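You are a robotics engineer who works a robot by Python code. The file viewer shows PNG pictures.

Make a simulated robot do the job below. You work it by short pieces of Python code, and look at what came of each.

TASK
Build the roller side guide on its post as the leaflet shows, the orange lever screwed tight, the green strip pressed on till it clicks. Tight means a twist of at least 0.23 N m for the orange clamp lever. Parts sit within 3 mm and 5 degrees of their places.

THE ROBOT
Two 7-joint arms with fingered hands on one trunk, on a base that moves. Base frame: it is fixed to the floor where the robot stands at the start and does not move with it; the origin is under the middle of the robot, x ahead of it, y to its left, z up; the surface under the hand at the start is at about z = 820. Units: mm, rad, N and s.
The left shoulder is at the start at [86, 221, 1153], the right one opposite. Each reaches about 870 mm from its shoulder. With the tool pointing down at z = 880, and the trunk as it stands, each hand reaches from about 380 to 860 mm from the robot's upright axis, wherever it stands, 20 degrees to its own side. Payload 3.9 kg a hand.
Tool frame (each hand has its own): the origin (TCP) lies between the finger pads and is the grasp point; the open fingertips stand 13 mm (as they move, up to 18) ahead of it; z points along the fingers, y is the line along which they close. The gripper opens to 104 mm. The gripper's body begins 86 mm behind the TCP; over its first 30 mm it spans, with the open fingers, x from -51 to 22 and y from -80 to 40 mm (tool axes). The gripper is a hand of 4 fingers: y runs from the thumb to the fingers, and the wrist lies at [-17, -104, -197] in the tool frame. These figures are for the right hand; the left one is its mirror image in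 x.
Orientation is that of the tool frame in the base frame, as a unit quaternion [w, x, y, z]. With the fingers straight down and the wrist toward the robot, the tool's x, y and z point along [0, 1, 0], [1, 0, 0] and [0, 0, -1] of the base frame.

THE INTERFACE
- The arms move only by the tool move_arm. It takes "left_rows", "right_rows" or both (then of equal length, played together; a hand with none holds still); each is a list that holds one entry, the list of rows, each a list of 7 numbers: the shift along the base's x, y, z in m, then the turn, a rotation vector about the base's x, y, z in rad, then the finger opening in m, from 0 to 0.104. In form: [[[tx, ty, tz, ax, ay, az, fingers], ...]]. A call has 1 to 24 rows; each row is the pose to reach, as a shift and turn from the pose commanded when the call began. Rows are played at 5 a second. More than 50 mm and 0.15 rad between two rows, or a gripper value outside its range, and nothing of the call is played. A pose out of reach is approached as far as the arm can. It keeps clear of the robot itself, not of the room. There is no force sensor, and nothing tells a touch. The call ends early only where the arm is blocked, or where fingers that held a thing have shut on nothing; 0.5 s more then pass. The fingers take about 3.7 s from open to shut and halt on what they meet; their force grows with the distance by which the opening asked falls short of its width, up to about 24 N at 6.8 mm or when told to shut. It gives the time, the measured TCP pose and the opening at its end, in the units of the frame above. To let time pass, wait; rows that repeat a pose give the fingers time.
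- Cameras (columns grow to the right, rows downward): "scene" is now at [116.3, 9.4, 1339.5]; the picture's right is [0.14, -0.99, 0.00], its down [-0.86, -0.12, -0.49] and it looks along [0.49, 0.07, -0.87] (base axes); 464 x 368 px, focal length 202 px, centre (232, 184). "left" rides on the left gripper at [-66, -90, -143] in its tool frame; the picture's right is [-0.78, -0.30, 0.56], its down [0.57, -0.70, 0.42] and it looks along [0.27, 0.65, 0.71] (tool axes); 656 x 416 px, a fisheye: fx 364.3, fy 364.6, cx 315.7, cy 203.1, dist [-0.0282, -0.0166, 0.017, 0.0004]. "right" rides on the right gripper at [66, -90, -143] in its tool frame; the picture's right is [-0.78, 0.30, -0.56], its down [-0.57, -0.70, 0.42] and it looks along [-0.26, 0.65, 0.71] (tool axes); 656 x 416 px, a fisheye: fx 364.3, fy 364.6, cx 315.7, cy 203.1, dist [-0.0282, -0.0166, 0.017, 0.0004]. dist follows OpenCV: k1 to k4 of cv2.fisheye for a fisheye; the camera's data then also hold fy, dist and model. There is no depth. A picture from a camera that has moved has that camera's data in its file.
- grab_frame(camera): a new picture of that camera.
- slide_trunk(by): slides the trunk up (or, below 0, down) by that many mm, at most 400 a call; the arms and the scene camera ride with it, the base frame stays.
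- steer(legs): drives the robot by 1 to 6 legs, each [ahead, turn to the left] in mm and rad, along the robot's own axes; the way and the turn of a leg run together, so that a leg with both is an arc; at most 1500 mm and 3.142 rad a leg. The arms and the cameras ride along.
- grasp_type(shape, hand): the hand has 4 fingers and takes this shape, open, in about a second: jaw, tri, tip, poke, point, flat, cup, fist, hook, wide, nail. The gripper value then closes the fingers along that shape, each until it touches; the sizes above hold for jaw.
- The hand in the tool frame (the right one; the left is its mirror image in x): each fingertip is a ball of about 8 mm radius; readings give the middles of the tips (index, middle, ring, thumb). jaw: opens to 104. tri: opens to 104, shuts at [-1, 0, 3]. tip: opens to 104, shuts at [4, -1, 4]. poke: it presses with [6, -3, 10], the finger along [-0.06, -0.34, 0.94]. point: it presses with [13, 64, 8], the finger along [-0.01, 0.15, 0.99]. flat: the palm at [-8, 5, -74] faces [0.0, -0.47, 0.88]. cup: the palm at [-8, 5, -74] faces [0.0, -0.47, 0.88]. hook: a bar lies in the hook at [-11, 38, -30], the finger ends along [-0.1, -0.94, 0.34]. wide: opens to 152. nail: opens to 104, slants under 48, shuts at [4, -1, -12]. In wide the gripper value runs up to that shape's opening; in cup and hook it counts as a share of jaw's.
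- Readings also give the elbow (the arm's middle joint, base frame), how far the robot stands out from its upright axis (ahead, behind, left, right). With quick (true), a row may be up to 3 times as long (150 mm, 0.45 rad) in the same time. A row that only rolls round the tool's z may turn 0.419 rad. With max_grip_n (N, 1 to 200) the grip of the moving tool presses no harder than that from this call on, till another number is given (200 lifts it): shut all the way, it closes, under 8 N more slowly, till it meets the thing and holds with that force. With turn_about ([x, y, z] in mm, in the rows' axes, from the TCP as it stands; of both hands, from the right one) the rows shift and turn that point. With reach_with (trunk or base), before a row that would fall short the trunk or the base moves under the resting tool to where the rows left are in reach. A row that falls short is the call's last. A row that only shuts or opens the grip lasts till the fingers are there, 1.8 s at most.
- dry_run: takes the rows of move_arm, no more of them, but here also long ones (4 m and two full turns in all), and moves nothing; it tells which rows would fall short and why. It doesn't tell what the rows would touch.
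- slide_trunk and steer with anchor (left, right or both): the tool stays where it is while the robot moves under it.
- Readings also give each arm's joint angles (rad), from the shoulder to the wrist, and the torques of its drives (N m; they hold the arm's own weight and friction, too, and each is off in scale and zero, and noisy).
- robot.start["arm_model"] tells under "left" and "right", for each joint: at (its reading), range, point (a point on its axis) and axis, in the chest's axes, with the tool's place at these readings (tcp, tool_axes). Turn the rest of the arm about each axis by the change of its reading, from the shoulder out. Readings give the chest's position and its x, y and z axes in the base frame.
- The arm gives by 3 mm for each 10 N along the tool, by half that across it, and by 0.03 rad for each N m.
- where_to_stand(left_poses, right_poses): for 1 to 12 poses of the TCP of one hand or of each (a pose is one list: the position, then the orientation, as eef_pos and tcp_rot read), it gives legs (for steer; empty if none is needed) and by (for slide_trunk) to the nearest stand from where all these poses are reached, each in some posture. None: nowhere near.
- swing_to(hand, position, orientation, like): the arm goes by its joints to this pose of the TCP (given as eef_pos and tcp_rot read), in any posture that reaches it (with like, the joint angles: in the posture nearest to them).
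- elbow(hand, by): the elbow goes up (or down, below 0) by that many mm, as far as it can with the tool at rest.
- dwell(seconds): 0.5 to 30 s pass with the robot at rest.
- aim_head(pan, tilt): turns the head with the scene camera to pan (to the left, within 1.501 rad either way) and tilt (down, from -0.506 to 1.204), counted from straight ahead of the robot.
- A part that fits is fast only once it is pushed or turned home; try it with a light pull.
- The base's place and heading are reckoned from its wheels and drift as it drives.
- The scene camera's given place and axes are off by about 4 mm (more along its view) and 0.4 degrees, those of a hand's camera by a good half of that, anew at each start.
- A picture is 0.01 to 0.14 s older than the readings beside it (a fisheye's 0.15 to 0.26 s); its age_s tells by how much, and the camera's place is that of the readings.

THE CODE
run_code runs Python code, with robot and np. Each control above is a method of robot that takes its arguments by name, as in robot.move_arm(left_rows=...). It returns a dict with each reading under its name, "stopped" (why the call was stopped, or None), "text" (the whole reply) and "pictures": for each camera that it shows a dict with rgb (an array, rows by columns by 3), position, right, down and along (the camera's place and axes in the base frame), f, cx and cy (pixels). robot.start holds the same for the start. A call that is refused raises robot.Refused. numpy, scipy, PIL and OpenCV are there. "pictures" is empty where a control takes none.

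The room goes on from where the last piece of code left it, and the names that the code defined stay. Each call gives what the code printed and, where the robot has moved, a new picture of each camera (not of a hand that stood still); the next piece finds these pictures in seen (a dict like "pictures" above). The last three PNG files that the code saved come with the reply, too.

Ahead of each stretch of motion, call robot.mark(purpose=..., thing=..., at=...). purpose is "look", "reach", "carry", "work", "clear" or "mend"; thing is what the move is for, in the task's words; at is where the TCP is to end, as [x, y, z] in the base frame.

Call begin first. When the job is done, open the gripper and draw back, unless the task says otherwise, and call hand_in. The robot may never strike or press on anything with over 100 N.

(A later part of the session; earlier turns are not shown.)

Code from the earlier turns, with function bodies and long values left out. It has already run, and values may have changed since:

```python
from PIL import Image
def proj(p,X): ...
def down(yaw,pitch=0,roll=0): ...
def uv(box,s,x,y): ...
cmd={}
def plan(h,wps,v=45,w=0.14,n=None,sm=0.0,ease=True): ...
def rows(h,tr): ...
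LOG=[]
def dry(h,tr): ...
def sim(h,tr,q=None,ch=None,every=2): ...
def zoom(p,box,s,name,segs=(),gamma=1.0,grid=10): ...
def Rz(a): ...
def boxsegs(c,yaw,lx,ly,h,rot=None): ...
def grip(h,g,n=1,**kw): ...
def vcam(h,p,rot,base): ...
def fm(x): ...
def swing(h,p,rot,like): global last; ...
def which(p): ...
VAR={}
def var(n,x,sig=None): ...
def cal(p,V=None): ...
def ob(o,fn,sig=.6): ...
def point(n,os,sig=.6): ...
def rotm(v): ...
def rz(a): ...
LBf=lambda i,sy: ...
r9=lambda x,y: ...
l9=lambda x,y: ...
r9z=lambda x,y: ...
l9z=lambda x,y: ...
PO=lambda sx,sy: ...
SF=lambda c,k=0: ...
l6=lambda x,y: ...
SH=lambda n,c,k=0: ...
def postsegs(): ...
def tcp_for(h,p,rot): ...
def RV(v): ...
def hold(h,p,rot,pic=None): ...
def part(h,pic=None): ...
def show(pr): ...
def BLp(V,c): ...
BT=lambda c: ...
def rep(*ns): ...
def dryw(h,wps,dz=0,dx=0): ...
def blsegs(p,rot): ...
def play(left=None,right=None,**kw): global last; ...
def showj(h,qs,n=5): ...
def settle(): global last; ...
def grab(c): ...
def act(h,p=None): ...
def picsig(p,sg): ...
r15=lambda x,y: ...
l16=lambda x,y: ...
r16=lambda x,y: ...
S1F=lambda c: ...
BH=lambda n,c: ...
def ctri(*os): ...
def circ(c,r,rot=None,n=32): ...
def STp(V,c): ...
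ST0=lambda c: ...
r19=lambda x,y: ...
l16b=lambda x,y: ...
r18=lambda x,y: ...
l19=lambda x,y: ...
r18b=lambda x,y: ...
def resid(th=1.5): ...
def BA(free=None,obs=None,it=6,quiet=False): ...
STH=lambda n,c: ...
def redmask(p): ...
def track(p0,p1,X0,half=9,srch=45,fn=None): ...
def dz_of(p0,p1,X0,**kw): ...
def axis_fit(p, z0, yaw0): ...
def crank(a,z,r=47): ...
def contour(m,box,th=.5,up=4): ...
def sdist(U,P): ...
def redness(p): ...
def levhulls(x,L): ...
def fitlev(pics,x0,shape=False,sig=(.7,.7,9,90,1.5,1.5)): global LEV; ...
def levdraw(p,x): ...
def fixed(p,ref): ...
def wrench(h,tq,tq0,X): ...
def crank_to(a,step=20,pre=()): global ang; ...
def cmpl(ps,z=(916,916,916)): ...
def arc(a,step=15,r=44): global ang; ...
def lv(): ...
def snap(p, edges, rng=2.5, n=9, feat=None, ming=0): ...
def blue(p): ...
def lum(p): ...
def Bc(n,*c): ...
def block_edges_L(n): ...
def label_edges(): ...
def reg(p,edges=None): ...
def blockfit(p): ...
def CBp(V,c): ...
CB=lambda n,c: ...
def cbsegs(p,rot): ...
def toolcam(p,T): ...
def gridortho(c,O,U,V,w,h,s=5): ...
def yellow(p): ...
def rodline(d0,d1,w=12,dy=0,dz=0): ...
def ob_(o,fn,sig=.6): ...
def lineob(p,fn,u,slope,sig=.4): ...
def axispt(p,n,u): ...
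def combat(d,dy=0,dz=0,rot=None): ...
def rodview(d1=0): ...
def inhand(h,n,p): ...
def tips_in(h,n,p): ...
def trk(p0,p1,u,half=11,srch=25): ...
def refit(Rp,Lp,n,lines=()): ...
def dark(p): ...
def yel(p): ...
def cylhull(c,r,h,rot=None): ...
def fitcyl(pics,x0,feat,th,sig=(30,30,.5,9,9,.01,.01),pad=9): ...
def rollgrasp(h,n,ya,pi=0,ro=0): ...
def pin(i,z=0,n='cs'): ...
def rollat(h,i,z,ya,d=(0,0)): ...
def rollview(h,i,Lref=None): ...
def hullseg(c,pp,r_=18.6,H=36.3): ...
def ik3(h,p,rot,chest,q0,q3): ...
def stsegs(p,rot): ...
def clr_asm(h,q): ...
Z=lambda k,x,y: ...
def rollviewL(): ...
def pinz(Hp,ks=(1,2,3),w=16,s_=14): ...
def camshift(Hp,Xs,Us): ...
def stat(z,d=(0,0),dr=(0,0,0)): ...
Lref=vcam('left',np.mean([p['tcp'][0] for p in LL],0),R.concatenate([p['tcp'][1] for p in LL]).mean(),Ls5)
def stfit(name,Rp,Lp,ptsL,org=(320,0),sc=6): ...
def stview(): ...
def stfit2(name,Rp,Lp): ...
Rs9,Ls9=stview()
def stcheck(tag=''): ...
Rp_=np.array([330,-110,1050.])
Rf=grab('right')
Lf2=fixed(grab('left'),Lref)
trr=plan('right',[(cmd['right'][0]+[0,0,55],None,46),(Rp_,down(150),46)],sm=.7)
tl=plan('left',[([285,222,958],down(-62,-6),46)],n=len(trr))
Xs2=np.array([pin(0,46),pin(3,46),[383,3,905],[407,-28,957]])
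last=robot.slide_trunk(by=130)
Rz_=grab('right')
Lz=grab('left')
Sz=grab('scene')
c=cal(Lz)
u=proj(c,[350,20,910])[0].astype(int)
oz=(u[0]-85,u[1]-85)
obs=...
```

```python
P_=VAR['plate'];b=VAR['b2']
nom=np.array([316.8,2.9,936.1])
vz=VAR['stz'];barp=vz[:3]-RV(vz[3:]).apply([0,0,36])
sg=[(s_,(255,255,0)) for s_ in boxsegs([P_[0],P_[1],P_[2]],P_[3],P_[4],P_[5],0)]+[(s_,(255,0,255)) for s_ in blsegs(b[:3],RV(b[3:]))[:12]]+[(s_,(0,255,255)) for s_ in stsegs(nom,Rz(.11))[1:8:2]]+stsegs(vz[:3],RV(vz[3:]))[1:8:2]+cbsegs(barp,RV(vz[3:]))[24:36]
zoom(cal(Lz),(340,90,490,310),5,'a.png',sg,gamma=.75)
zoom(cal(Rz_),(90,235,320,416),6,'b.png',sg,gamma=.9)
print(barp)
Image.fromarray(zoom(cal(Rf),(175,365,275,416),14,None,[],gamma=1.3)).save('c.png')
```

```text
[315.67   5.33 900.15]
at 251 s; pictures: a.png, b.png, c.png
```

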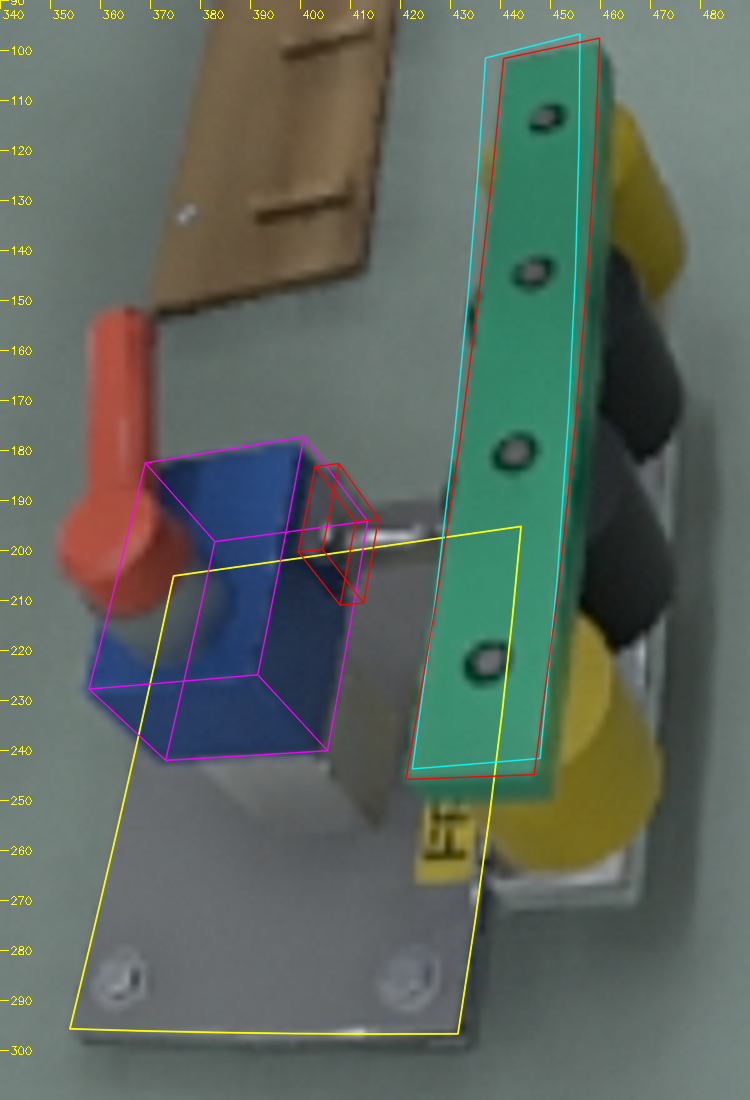

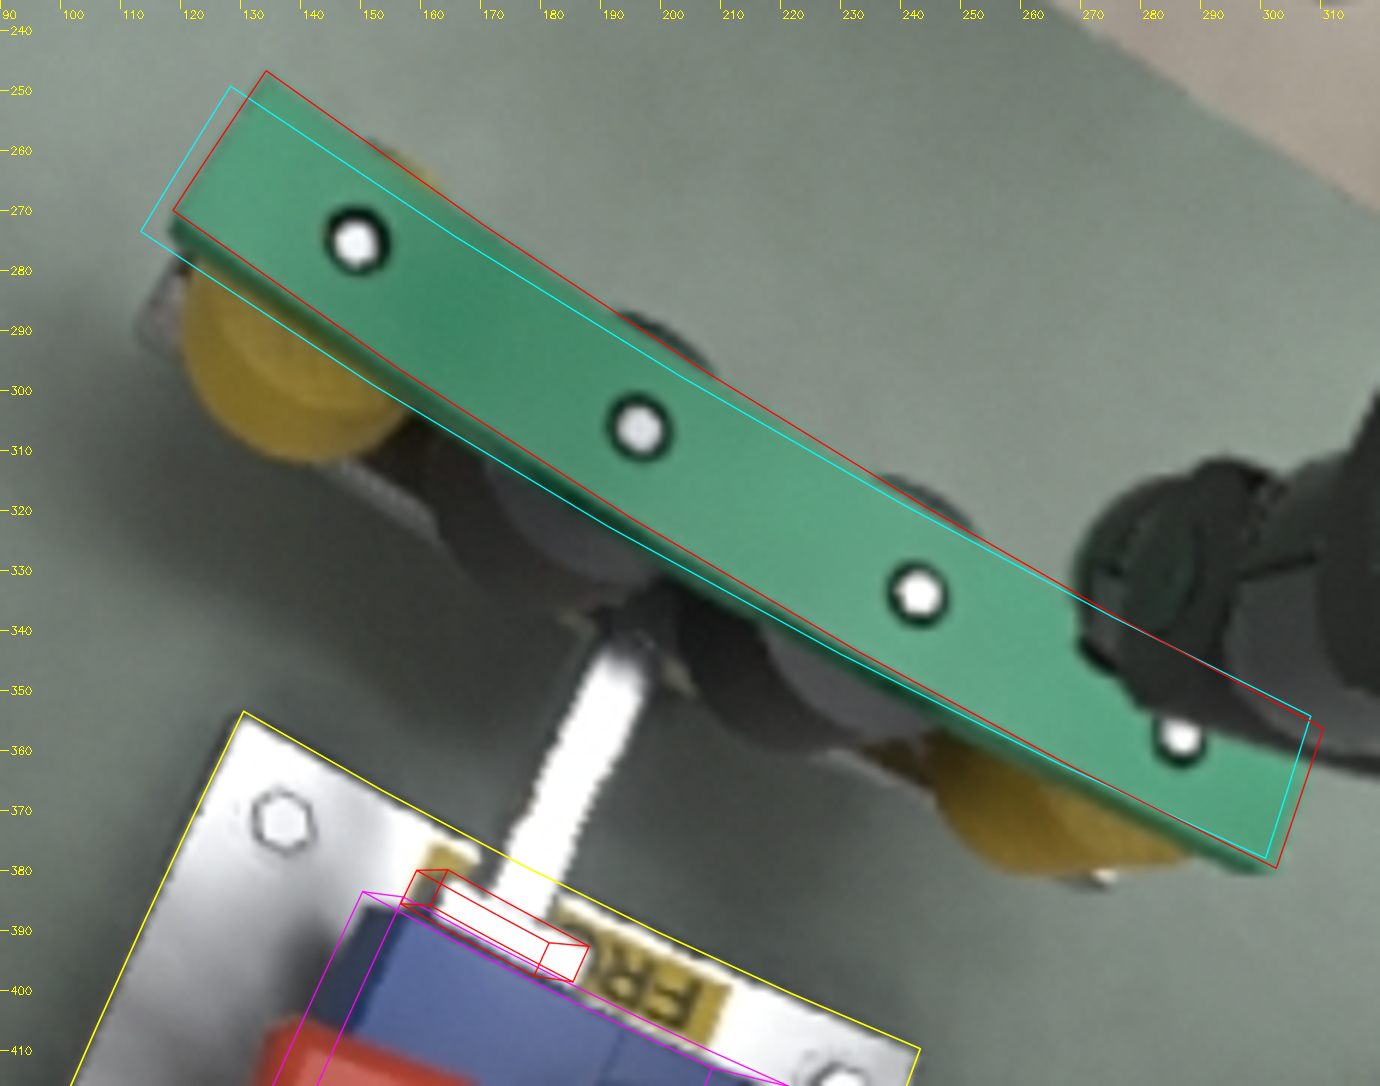

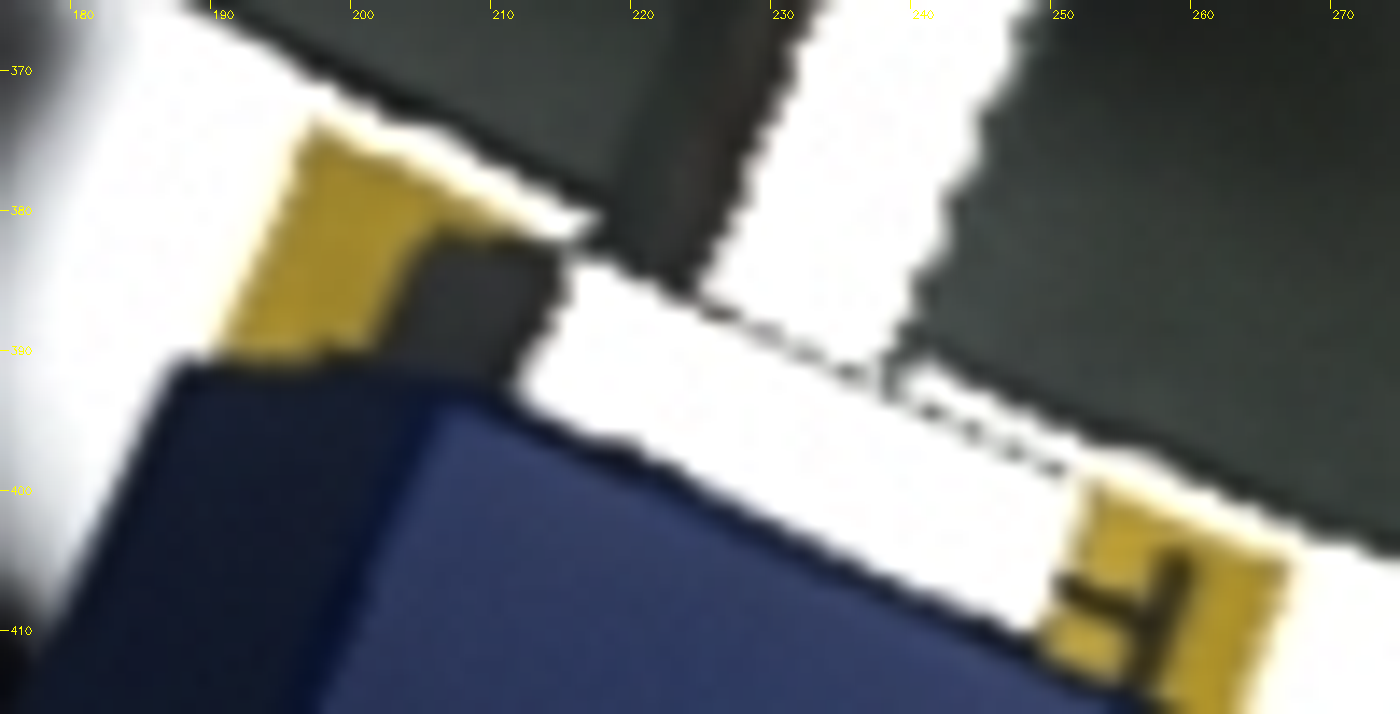

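```python
def stpose(p,yaw): return tcp_for('right',p,RV([0,-1.05,0])*Rz(yaw))
pg,rg_=stpose(np.array([315.0,5.3,935.6]),-1.7);print(pg,cmd['right'][0])
trr=plan('right',[(pg+[0,0,25],rg_,38),(pg,rg_,36)],v=40,sm=.3);dd=dry('right',trr);print(dd,len(trr))
if dd.startswith('every'):
    robot.mark(purpose='mend',thing='roller side guide',at=pg.tolist())
    if play(right=trr):
        tq0=np.array(last['right_joint torques'])
        grip('right',0,max_grip_n=14);print(last['right_fingertips'],last['right_joint torques'],tq0)
Lzr=dict(Lz)
def barcheck():
    Op=fixed(grab('left'),Lz);Hp=grab('right')
    print('F',wrench('right',last['right_joint torques'],tq0,cmd['right'][0])*1000,'tcp',Hp['est'][:3].mean(0),cmd['right'][0])
    ref=trk(Lz,Op,(364,286),9,3);print('plate',ref,'lever tip',trk(Lz,Op,(364,154),6,3),'hub',trk(Lz,Op,(360,203),9,3),'block',trk(Lz,Op,(362,232),7,3),trk(Lz,Op,(398,181),5,3))
    obs=[]
    for k in (('h',0),(1,1,1),('h',3),(1,-1,1),(-1,-1,1)):
        u0=proj(cal(Lz),STH('stz',k)(VAR))[0];t=trk(Lz,Op,u0,6,6);print(k,t)
        if t[2]>.85: obs.append(ob_((Op,*(u0+t[:2]-ref[:2])),STH('sty',k),.3))
    var('sty',VAR['stz'],[3,3,.3,.1,.1,2]);BA(['sty'],obs);print(VAR['sty'])
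    zoom(Op,(340,90,490,310),5,'a.png',[(s_,(0,255,255)) for s_ in stsegs(nom,Rz(.11))[1:8:2]],gamma=.75);return Hp,Op
Hp,Op=barcheck()
```

```text
[313.59   4.28 948.22] [ 313.31    3.9  1077.52]
every row is in reach
right fingertips at the last pose, as now bent (base frame): [[283.0, -5.0, 945.0], [284.0, 16.0, 945.0], [322.0, 34.0, 1003.0], [345.0, 3.0, 945.0]] 5
right at [313.85   4.16 948.43] err [ 0.26 -0.12  0.21] read err [-0.09  0.12  0.18] [ 0.08 -0.19 -0.14] gap 33.7 t 252.1 q [0.824, 0.407, -1.461, 1.573, 1.534, -1.414, -1.848]
right at [313.81   4.02 948.51] err [ 0.22 -0.26  0.3 ] read err [-0.19 -0.18  0.38] [ 0.09 -0.22 -0.17] gap 17.6 t 253.6 q [0.824, 0.408, -1.461, 1.574, 1.534, -1.412, -1.847]
[[8.5, 16.2, 3.7], [-11.0, 15.7, 4.2], [-30.0, -6.9, -59.2], [-0.5, -19.5, 2.9]] [13.54, -1.13, 6.27, 4.27, 0.0, -0.25, -0.07] [12.79  0.07  5.99  4.56 -0.06 -0.23  0.03]
F [-0.11 -0.25 -0.87] tcp [313.88   3.94 948.61] [313.59   4.28 948.22]
plate [0.09 0.02 0.89] lever tip [-0.08  0.53  0.75] hub [ 0.35 -0.01  0.96] block [ 0.32 -0.27  0.99] [ 0.19 -0.12  0.98]
('h', 0) [ 0.53 -0.06  0.93]
(1, 1, 1) [0.47 0.3  0.96]
('h', 3) [0.55 5.25 0.4 ]
(1, -1, 1) [-8.85  3.4   0.58]
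(-1, -1, 1) [ 0.1  -5.84  0.52]
rms [('n', 0.4)]
[314.87   5.47 936.16  -0.02  -1.05  -1.49]
at 254 s; pictures: scene, right, a.png
```

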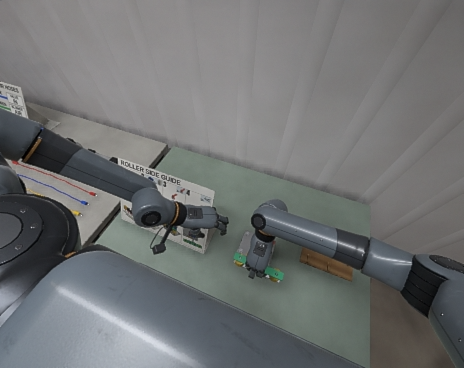

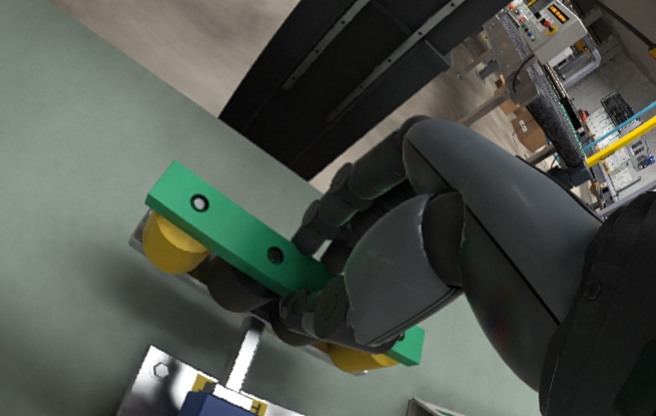

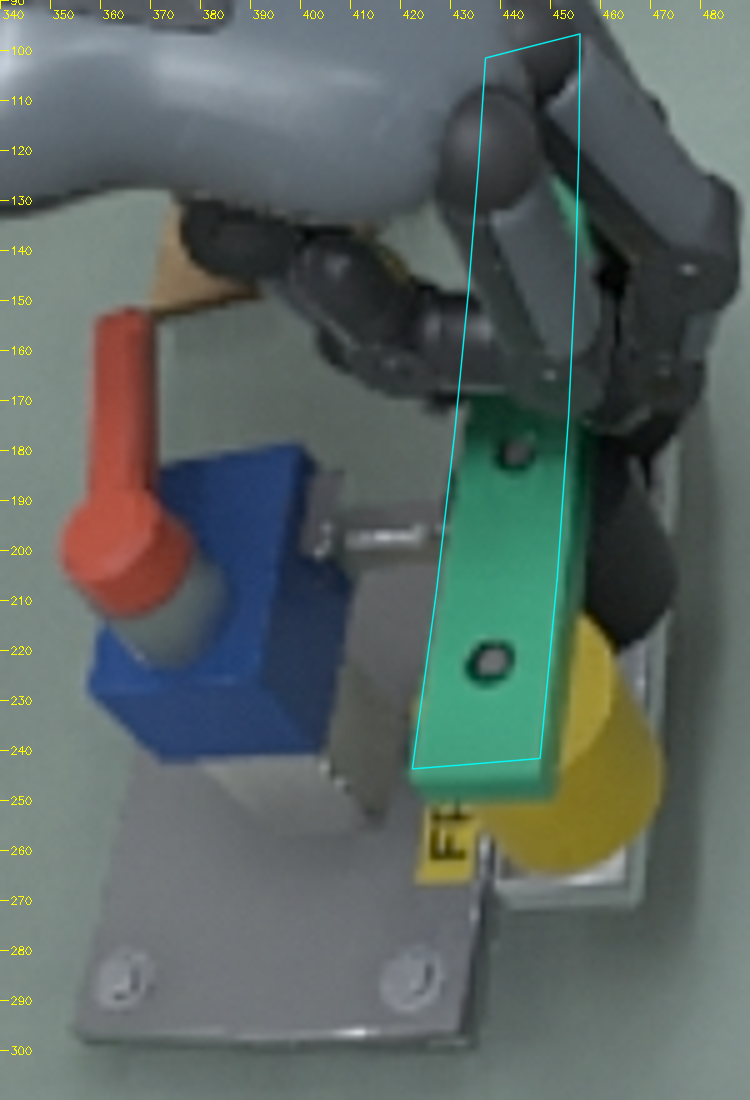

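```python
Rg0=Hp
seq=[((.6,-.6,1.2),-1.3),((1.3,-1.8,1.6),-.6),((1.6,-2.6,1.2),0),((1.4,-2.6,.3),0),((.9,-2.5,0),-.05)]
trr=[(*stpose(np.array([315.0,5.3,935.6])+dd_,ya),0) for dd_,ya in seq]
robot.mark(purpose='mend',thing='roller side guide',at=trr[-1][0].tolist())
play(right=trr);settle();Hp,Op=barcheck()
print([trk(Rg0,Hp,u_,9,6) for u_ in ((199,203),(415,360),(160,369),(205,394))])
```

```text
right at [314.39   2.14 948.69] err [-0.13  0.4   0.47] read err [-1.02 -0.04  0.78] [ 0.08  0.01 -0.1 ] gap 16.7 t 254.9 q [0.829, 0.401, -1.464, 1.566, 1.538, -1.426, -1.873]
F [-2.04  0.81  0.24] tcp [314.39   2.07 948.87] [314.52   1.74 948.22]
plate [0.1  0.02 0.94] lever tip [-0.28  0.85  0.75] hub [0.07 0.   0.97] block [ 0.24 -0.21  0.99] [ 0.02 -0.04  0.98]
('h', 0) [ 1.17 -1.97  0.95]
(1, 1, 1) [ 1.12 -1.97  0.98]
('h', 3) [1.67 3.9  0.37]
(1, -1, 1) [-9.6   1.66  0.6 ]
(-1, -1, 1) [ 0.03 -5.64  0.49]
rms [('n', 0.1)]
[314.12   3.53 936.15  -0.02  -1.05  -1.79]
[array([ 1.02, -1.31,  0.89]), array([0.56, 1.49, 0.98]), array([ 0.28, -0.73,  0.97]), array([-0.57, -0.83,  0.94])]
at 255 s; pictures: scene, a.png
```

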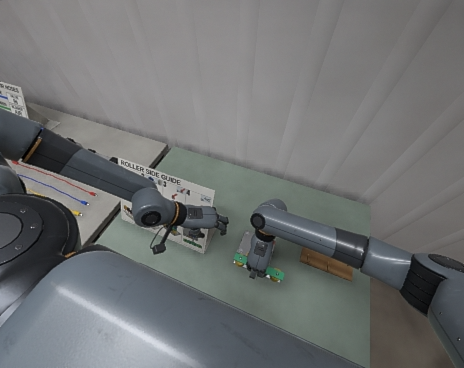

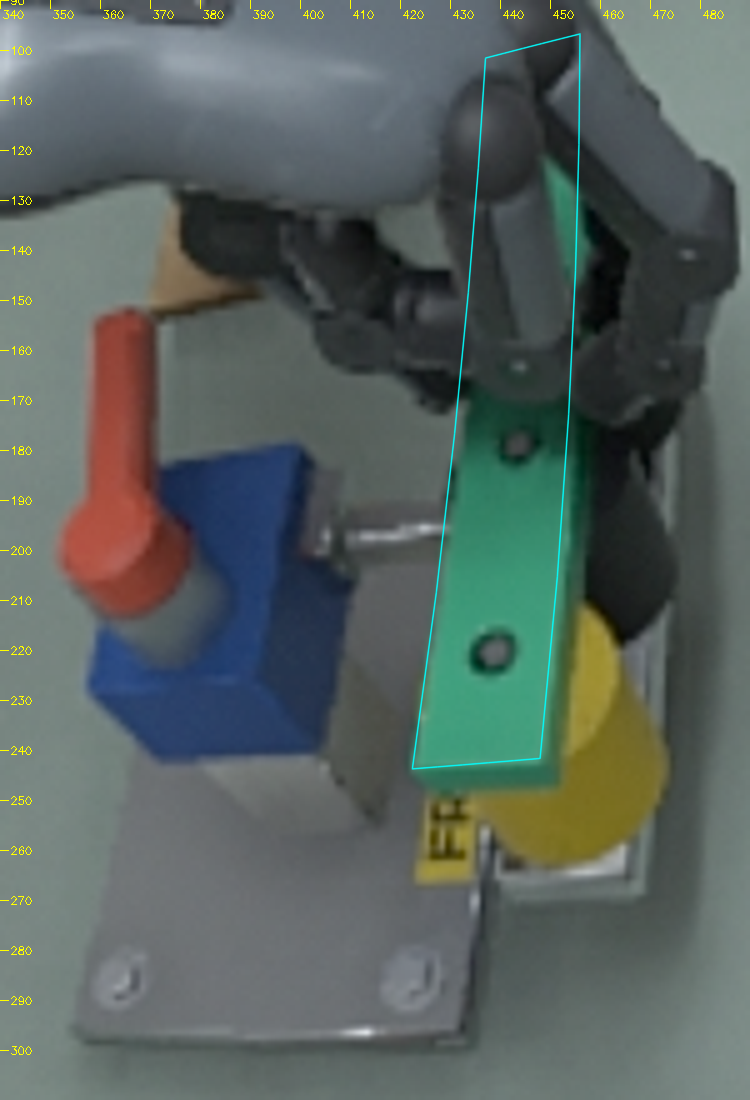

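```python
pe=np.array([314,-20,1078.])
robot.mark(purpose='clear',thing='roller side guide',at=pe.tolist())
grip('right',40)
trr=plan('right',[(cmd['right'][0]+[0,0,45],None,46),(pe,down(178),60)],sm=.5);dd=dry('right',trr);print(dd[:80])
if dd.startswith('every'): play(right=trr)
settle();Hp,Op=barcheck()
vy=VAR['sty'];obs=[]
for k in (('h',3),('h',2),('h',1),(-1,-1,1)):
    u0=proj(cal(Rz_),STH('stz',k)(VAR))[0];print(k,u0,proj(cal(Hp),STH('sty',k)(VAR))[0])
sg=[(s_,(255,255,0)) for s_ in boxsegs([P_[0],P_[1],P_[2]],P_[3],P_[4],P_[5],0)]+[(s_,(0,255,255)) for s_ in stsegs(nom,Rz(.11))[1:8:2]]+stsegs(vy[:3],RV(vy[3:]))[1:8:2]
zoom(cal(Hp),(105,235,335,416),6,'b.png',sg,gamma=.9)
for k in range(4): print(k,vy[:3]+RV(vy[3:]).apply(STp(VAR,('h',k)))-nom-Rz(.11).apply(STp(VAR,('h',k))))
Image.fromarray(np.hstack([zoom(cal(p),(345,140,430,250),8,None,[],gamma=.8) for p in (Lz,Op)])).save('c.png')
```

```text
right at [315.12   1.92 948.2 ] err [ 0.6   0.17 -0.02] read err [ 0.08 -0.34 -0.62] [ 0.1   0.03 -0.05] gap 39.8 t 256.7 q [0.829, 0.401, -1.464, 1.566, 1.536, -1.426, -1.873]
every row is in reach
right fingertips at the last pose, as now bent (base frame
right at [ 313.8   -19.05 1078.54] err [-0.2   0.95  0.54] read err [-0.5  0.3  0.8] [0.01 0.03 0.01] gap 58.2 t 258.2 q [0.929, 0.642, -1.312, 1.977, 1.686, -1.546, -1.648]
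F [-0.56 -0.34 -1.55] tcp [ 313.75  -18.75 1078.57] [ 314.  -20. 1078.]
plate [ 0.82 -0.12  0.8 ] lever tip [ 0.75 -0.02  0.96] hub [0.54 0.25 0.98] block [ 0.14 -0.04  0.99] [0.55 0.44 0.96]
('h', 0) [ 1.73 -0.77  0.91]
(1, 1, 1) [ 1.77 -1.02  0.96]
('h', 3) [-0.1  -0.2   0.96]
(1, -1, 1) [-0.26  0.1   0.99]
(-1, -1, 1) [-0.42  0.19  0.97]
rms [('n', 0.6)]
[315.33   4.66 935.98   0.05  -1.06  -0.9 ]
('h', 3) [149.56 274.68] [174.88 292.36]
('h', 2) [196.6  305.94] [222.23 320.65]
('h', 1) [243.04 333.89] [267.72 345.26]
(-1, -1, 1) [134.37 246.78] [158.22 265.22]
0 [-0.49  1.75 -0.06]
1 [-1.26  1.75 -0.1 ]
2 [-2.03  1.76 -0.14]
3 [-2.81  1.76 -0.19]
at 259 s; pictures: scene, right, a.png, b.png, c.png
```

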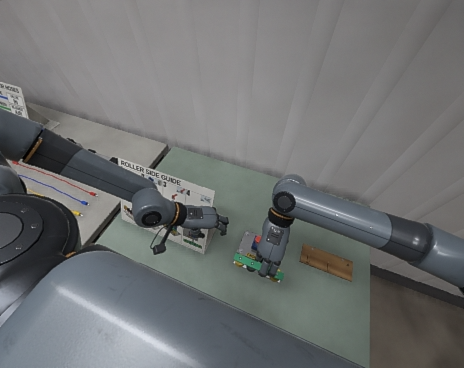

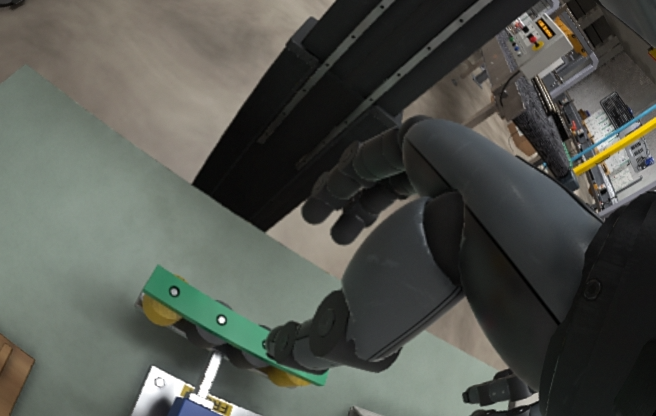

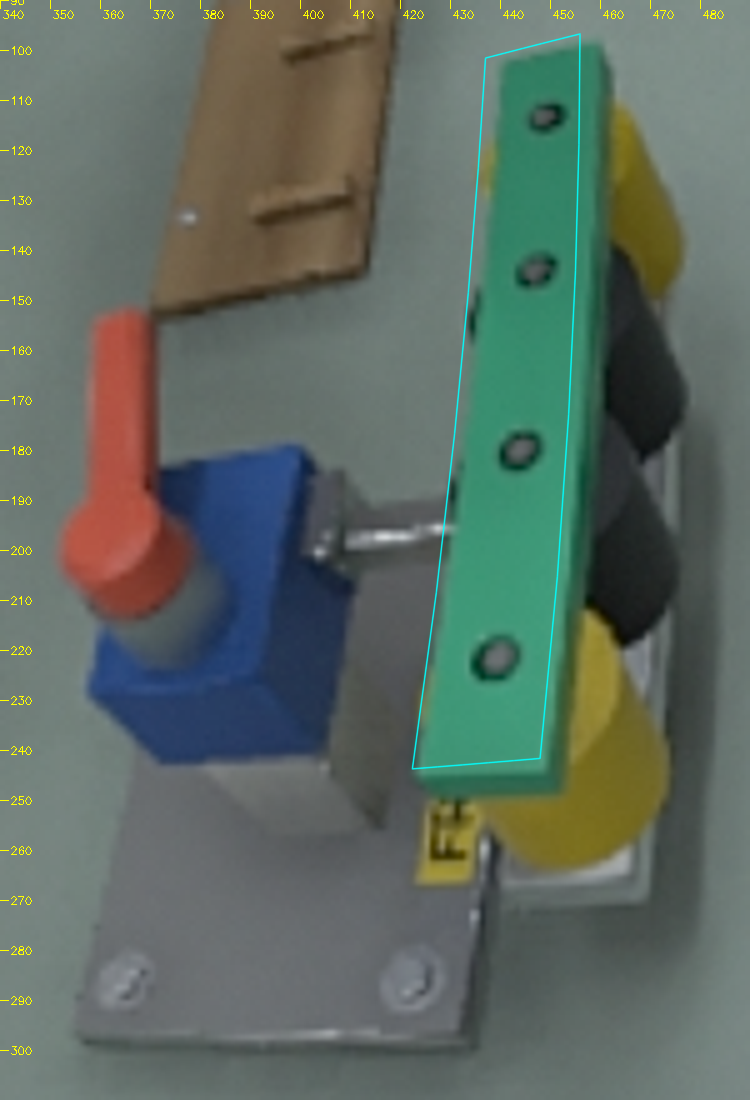

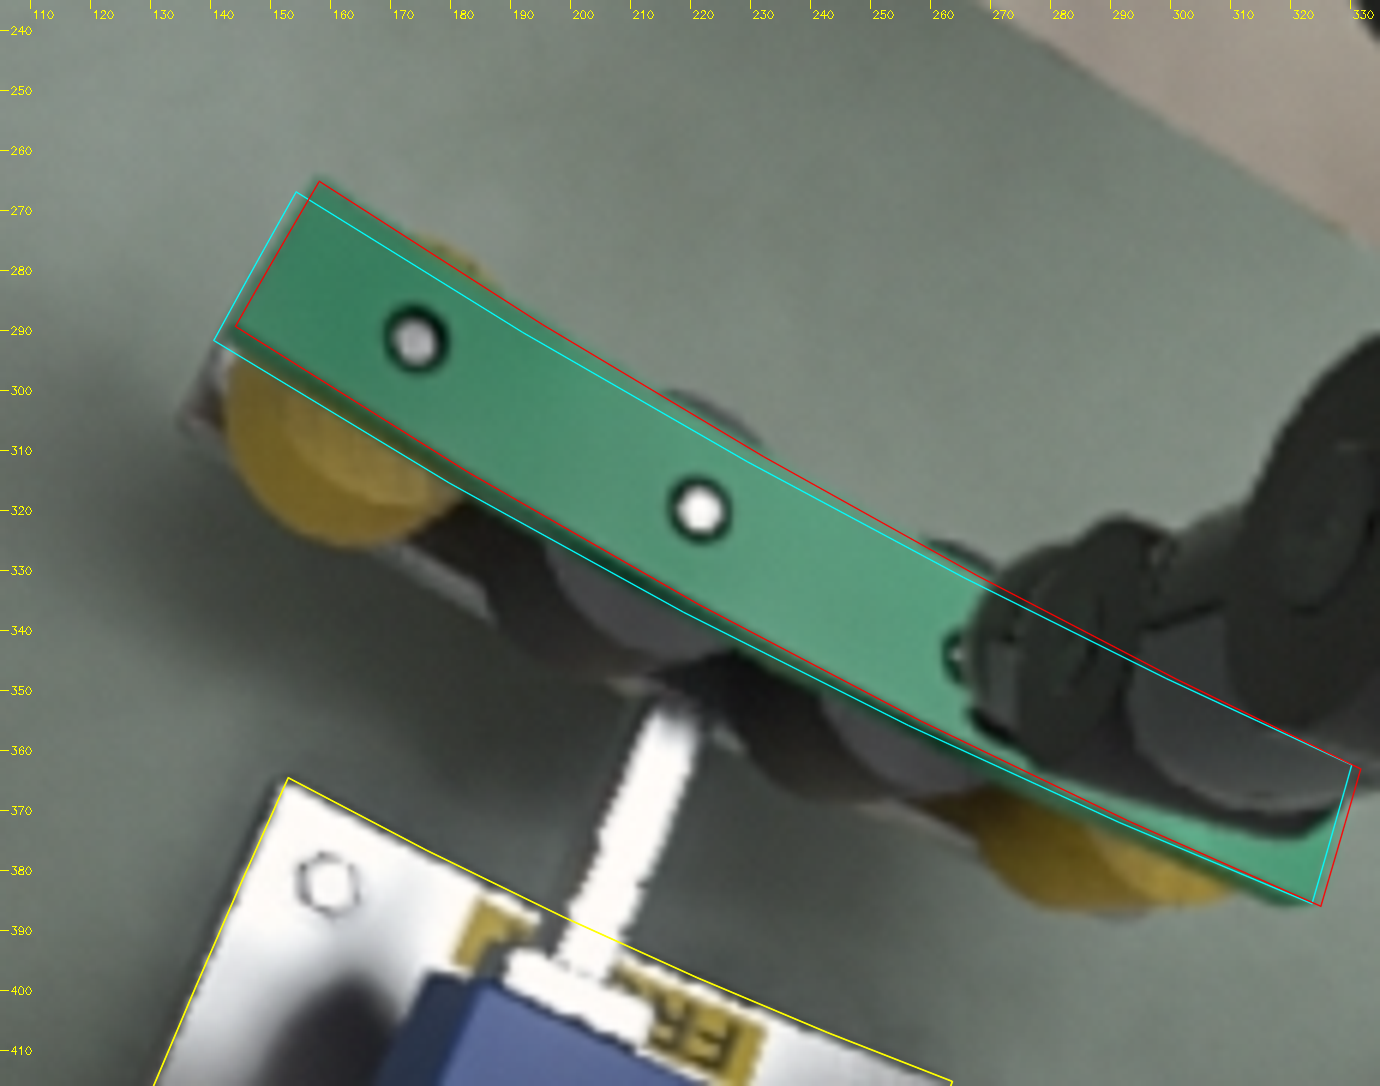

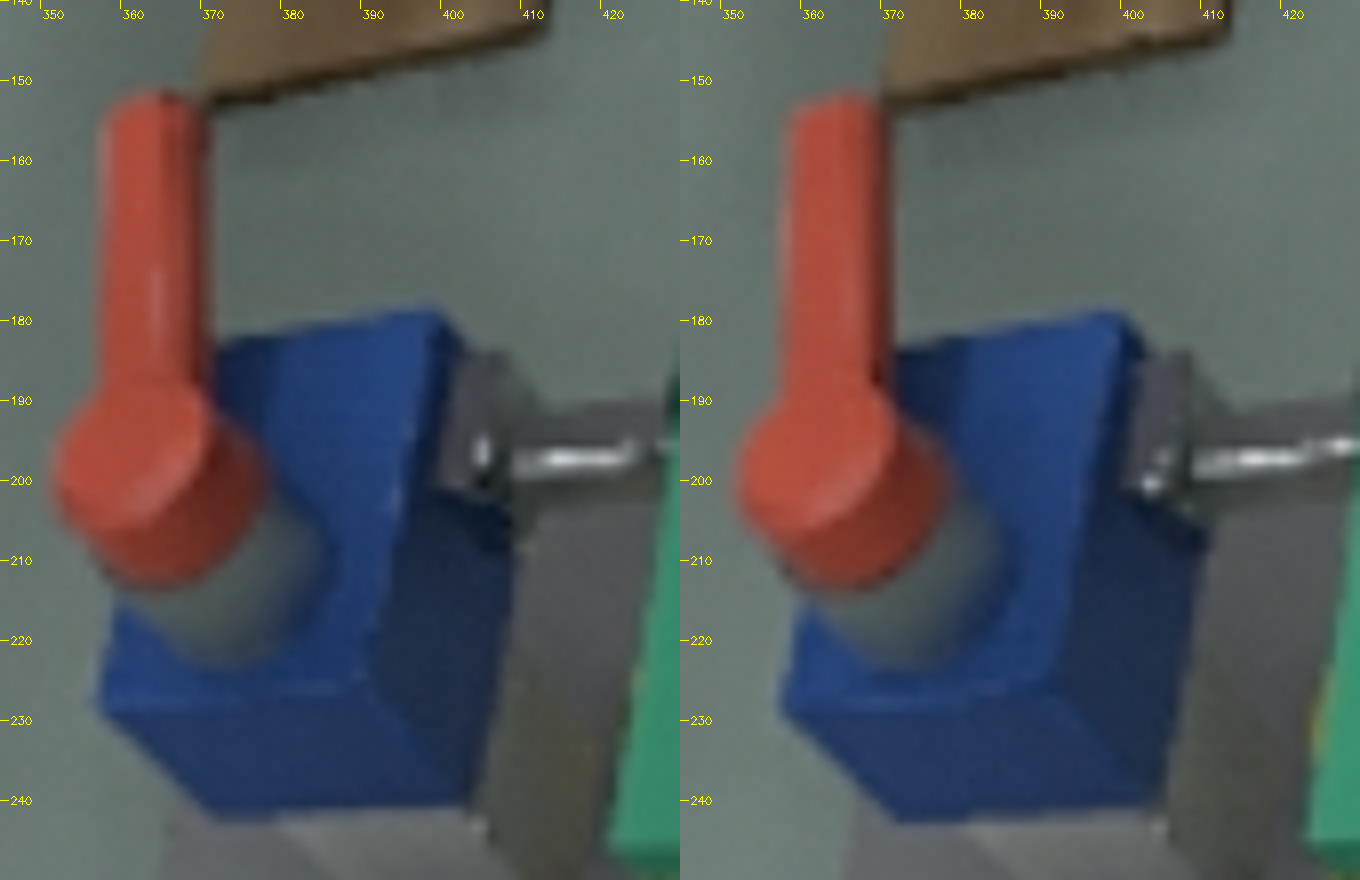

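Request:
hand_in()

```text
Handed in.
```

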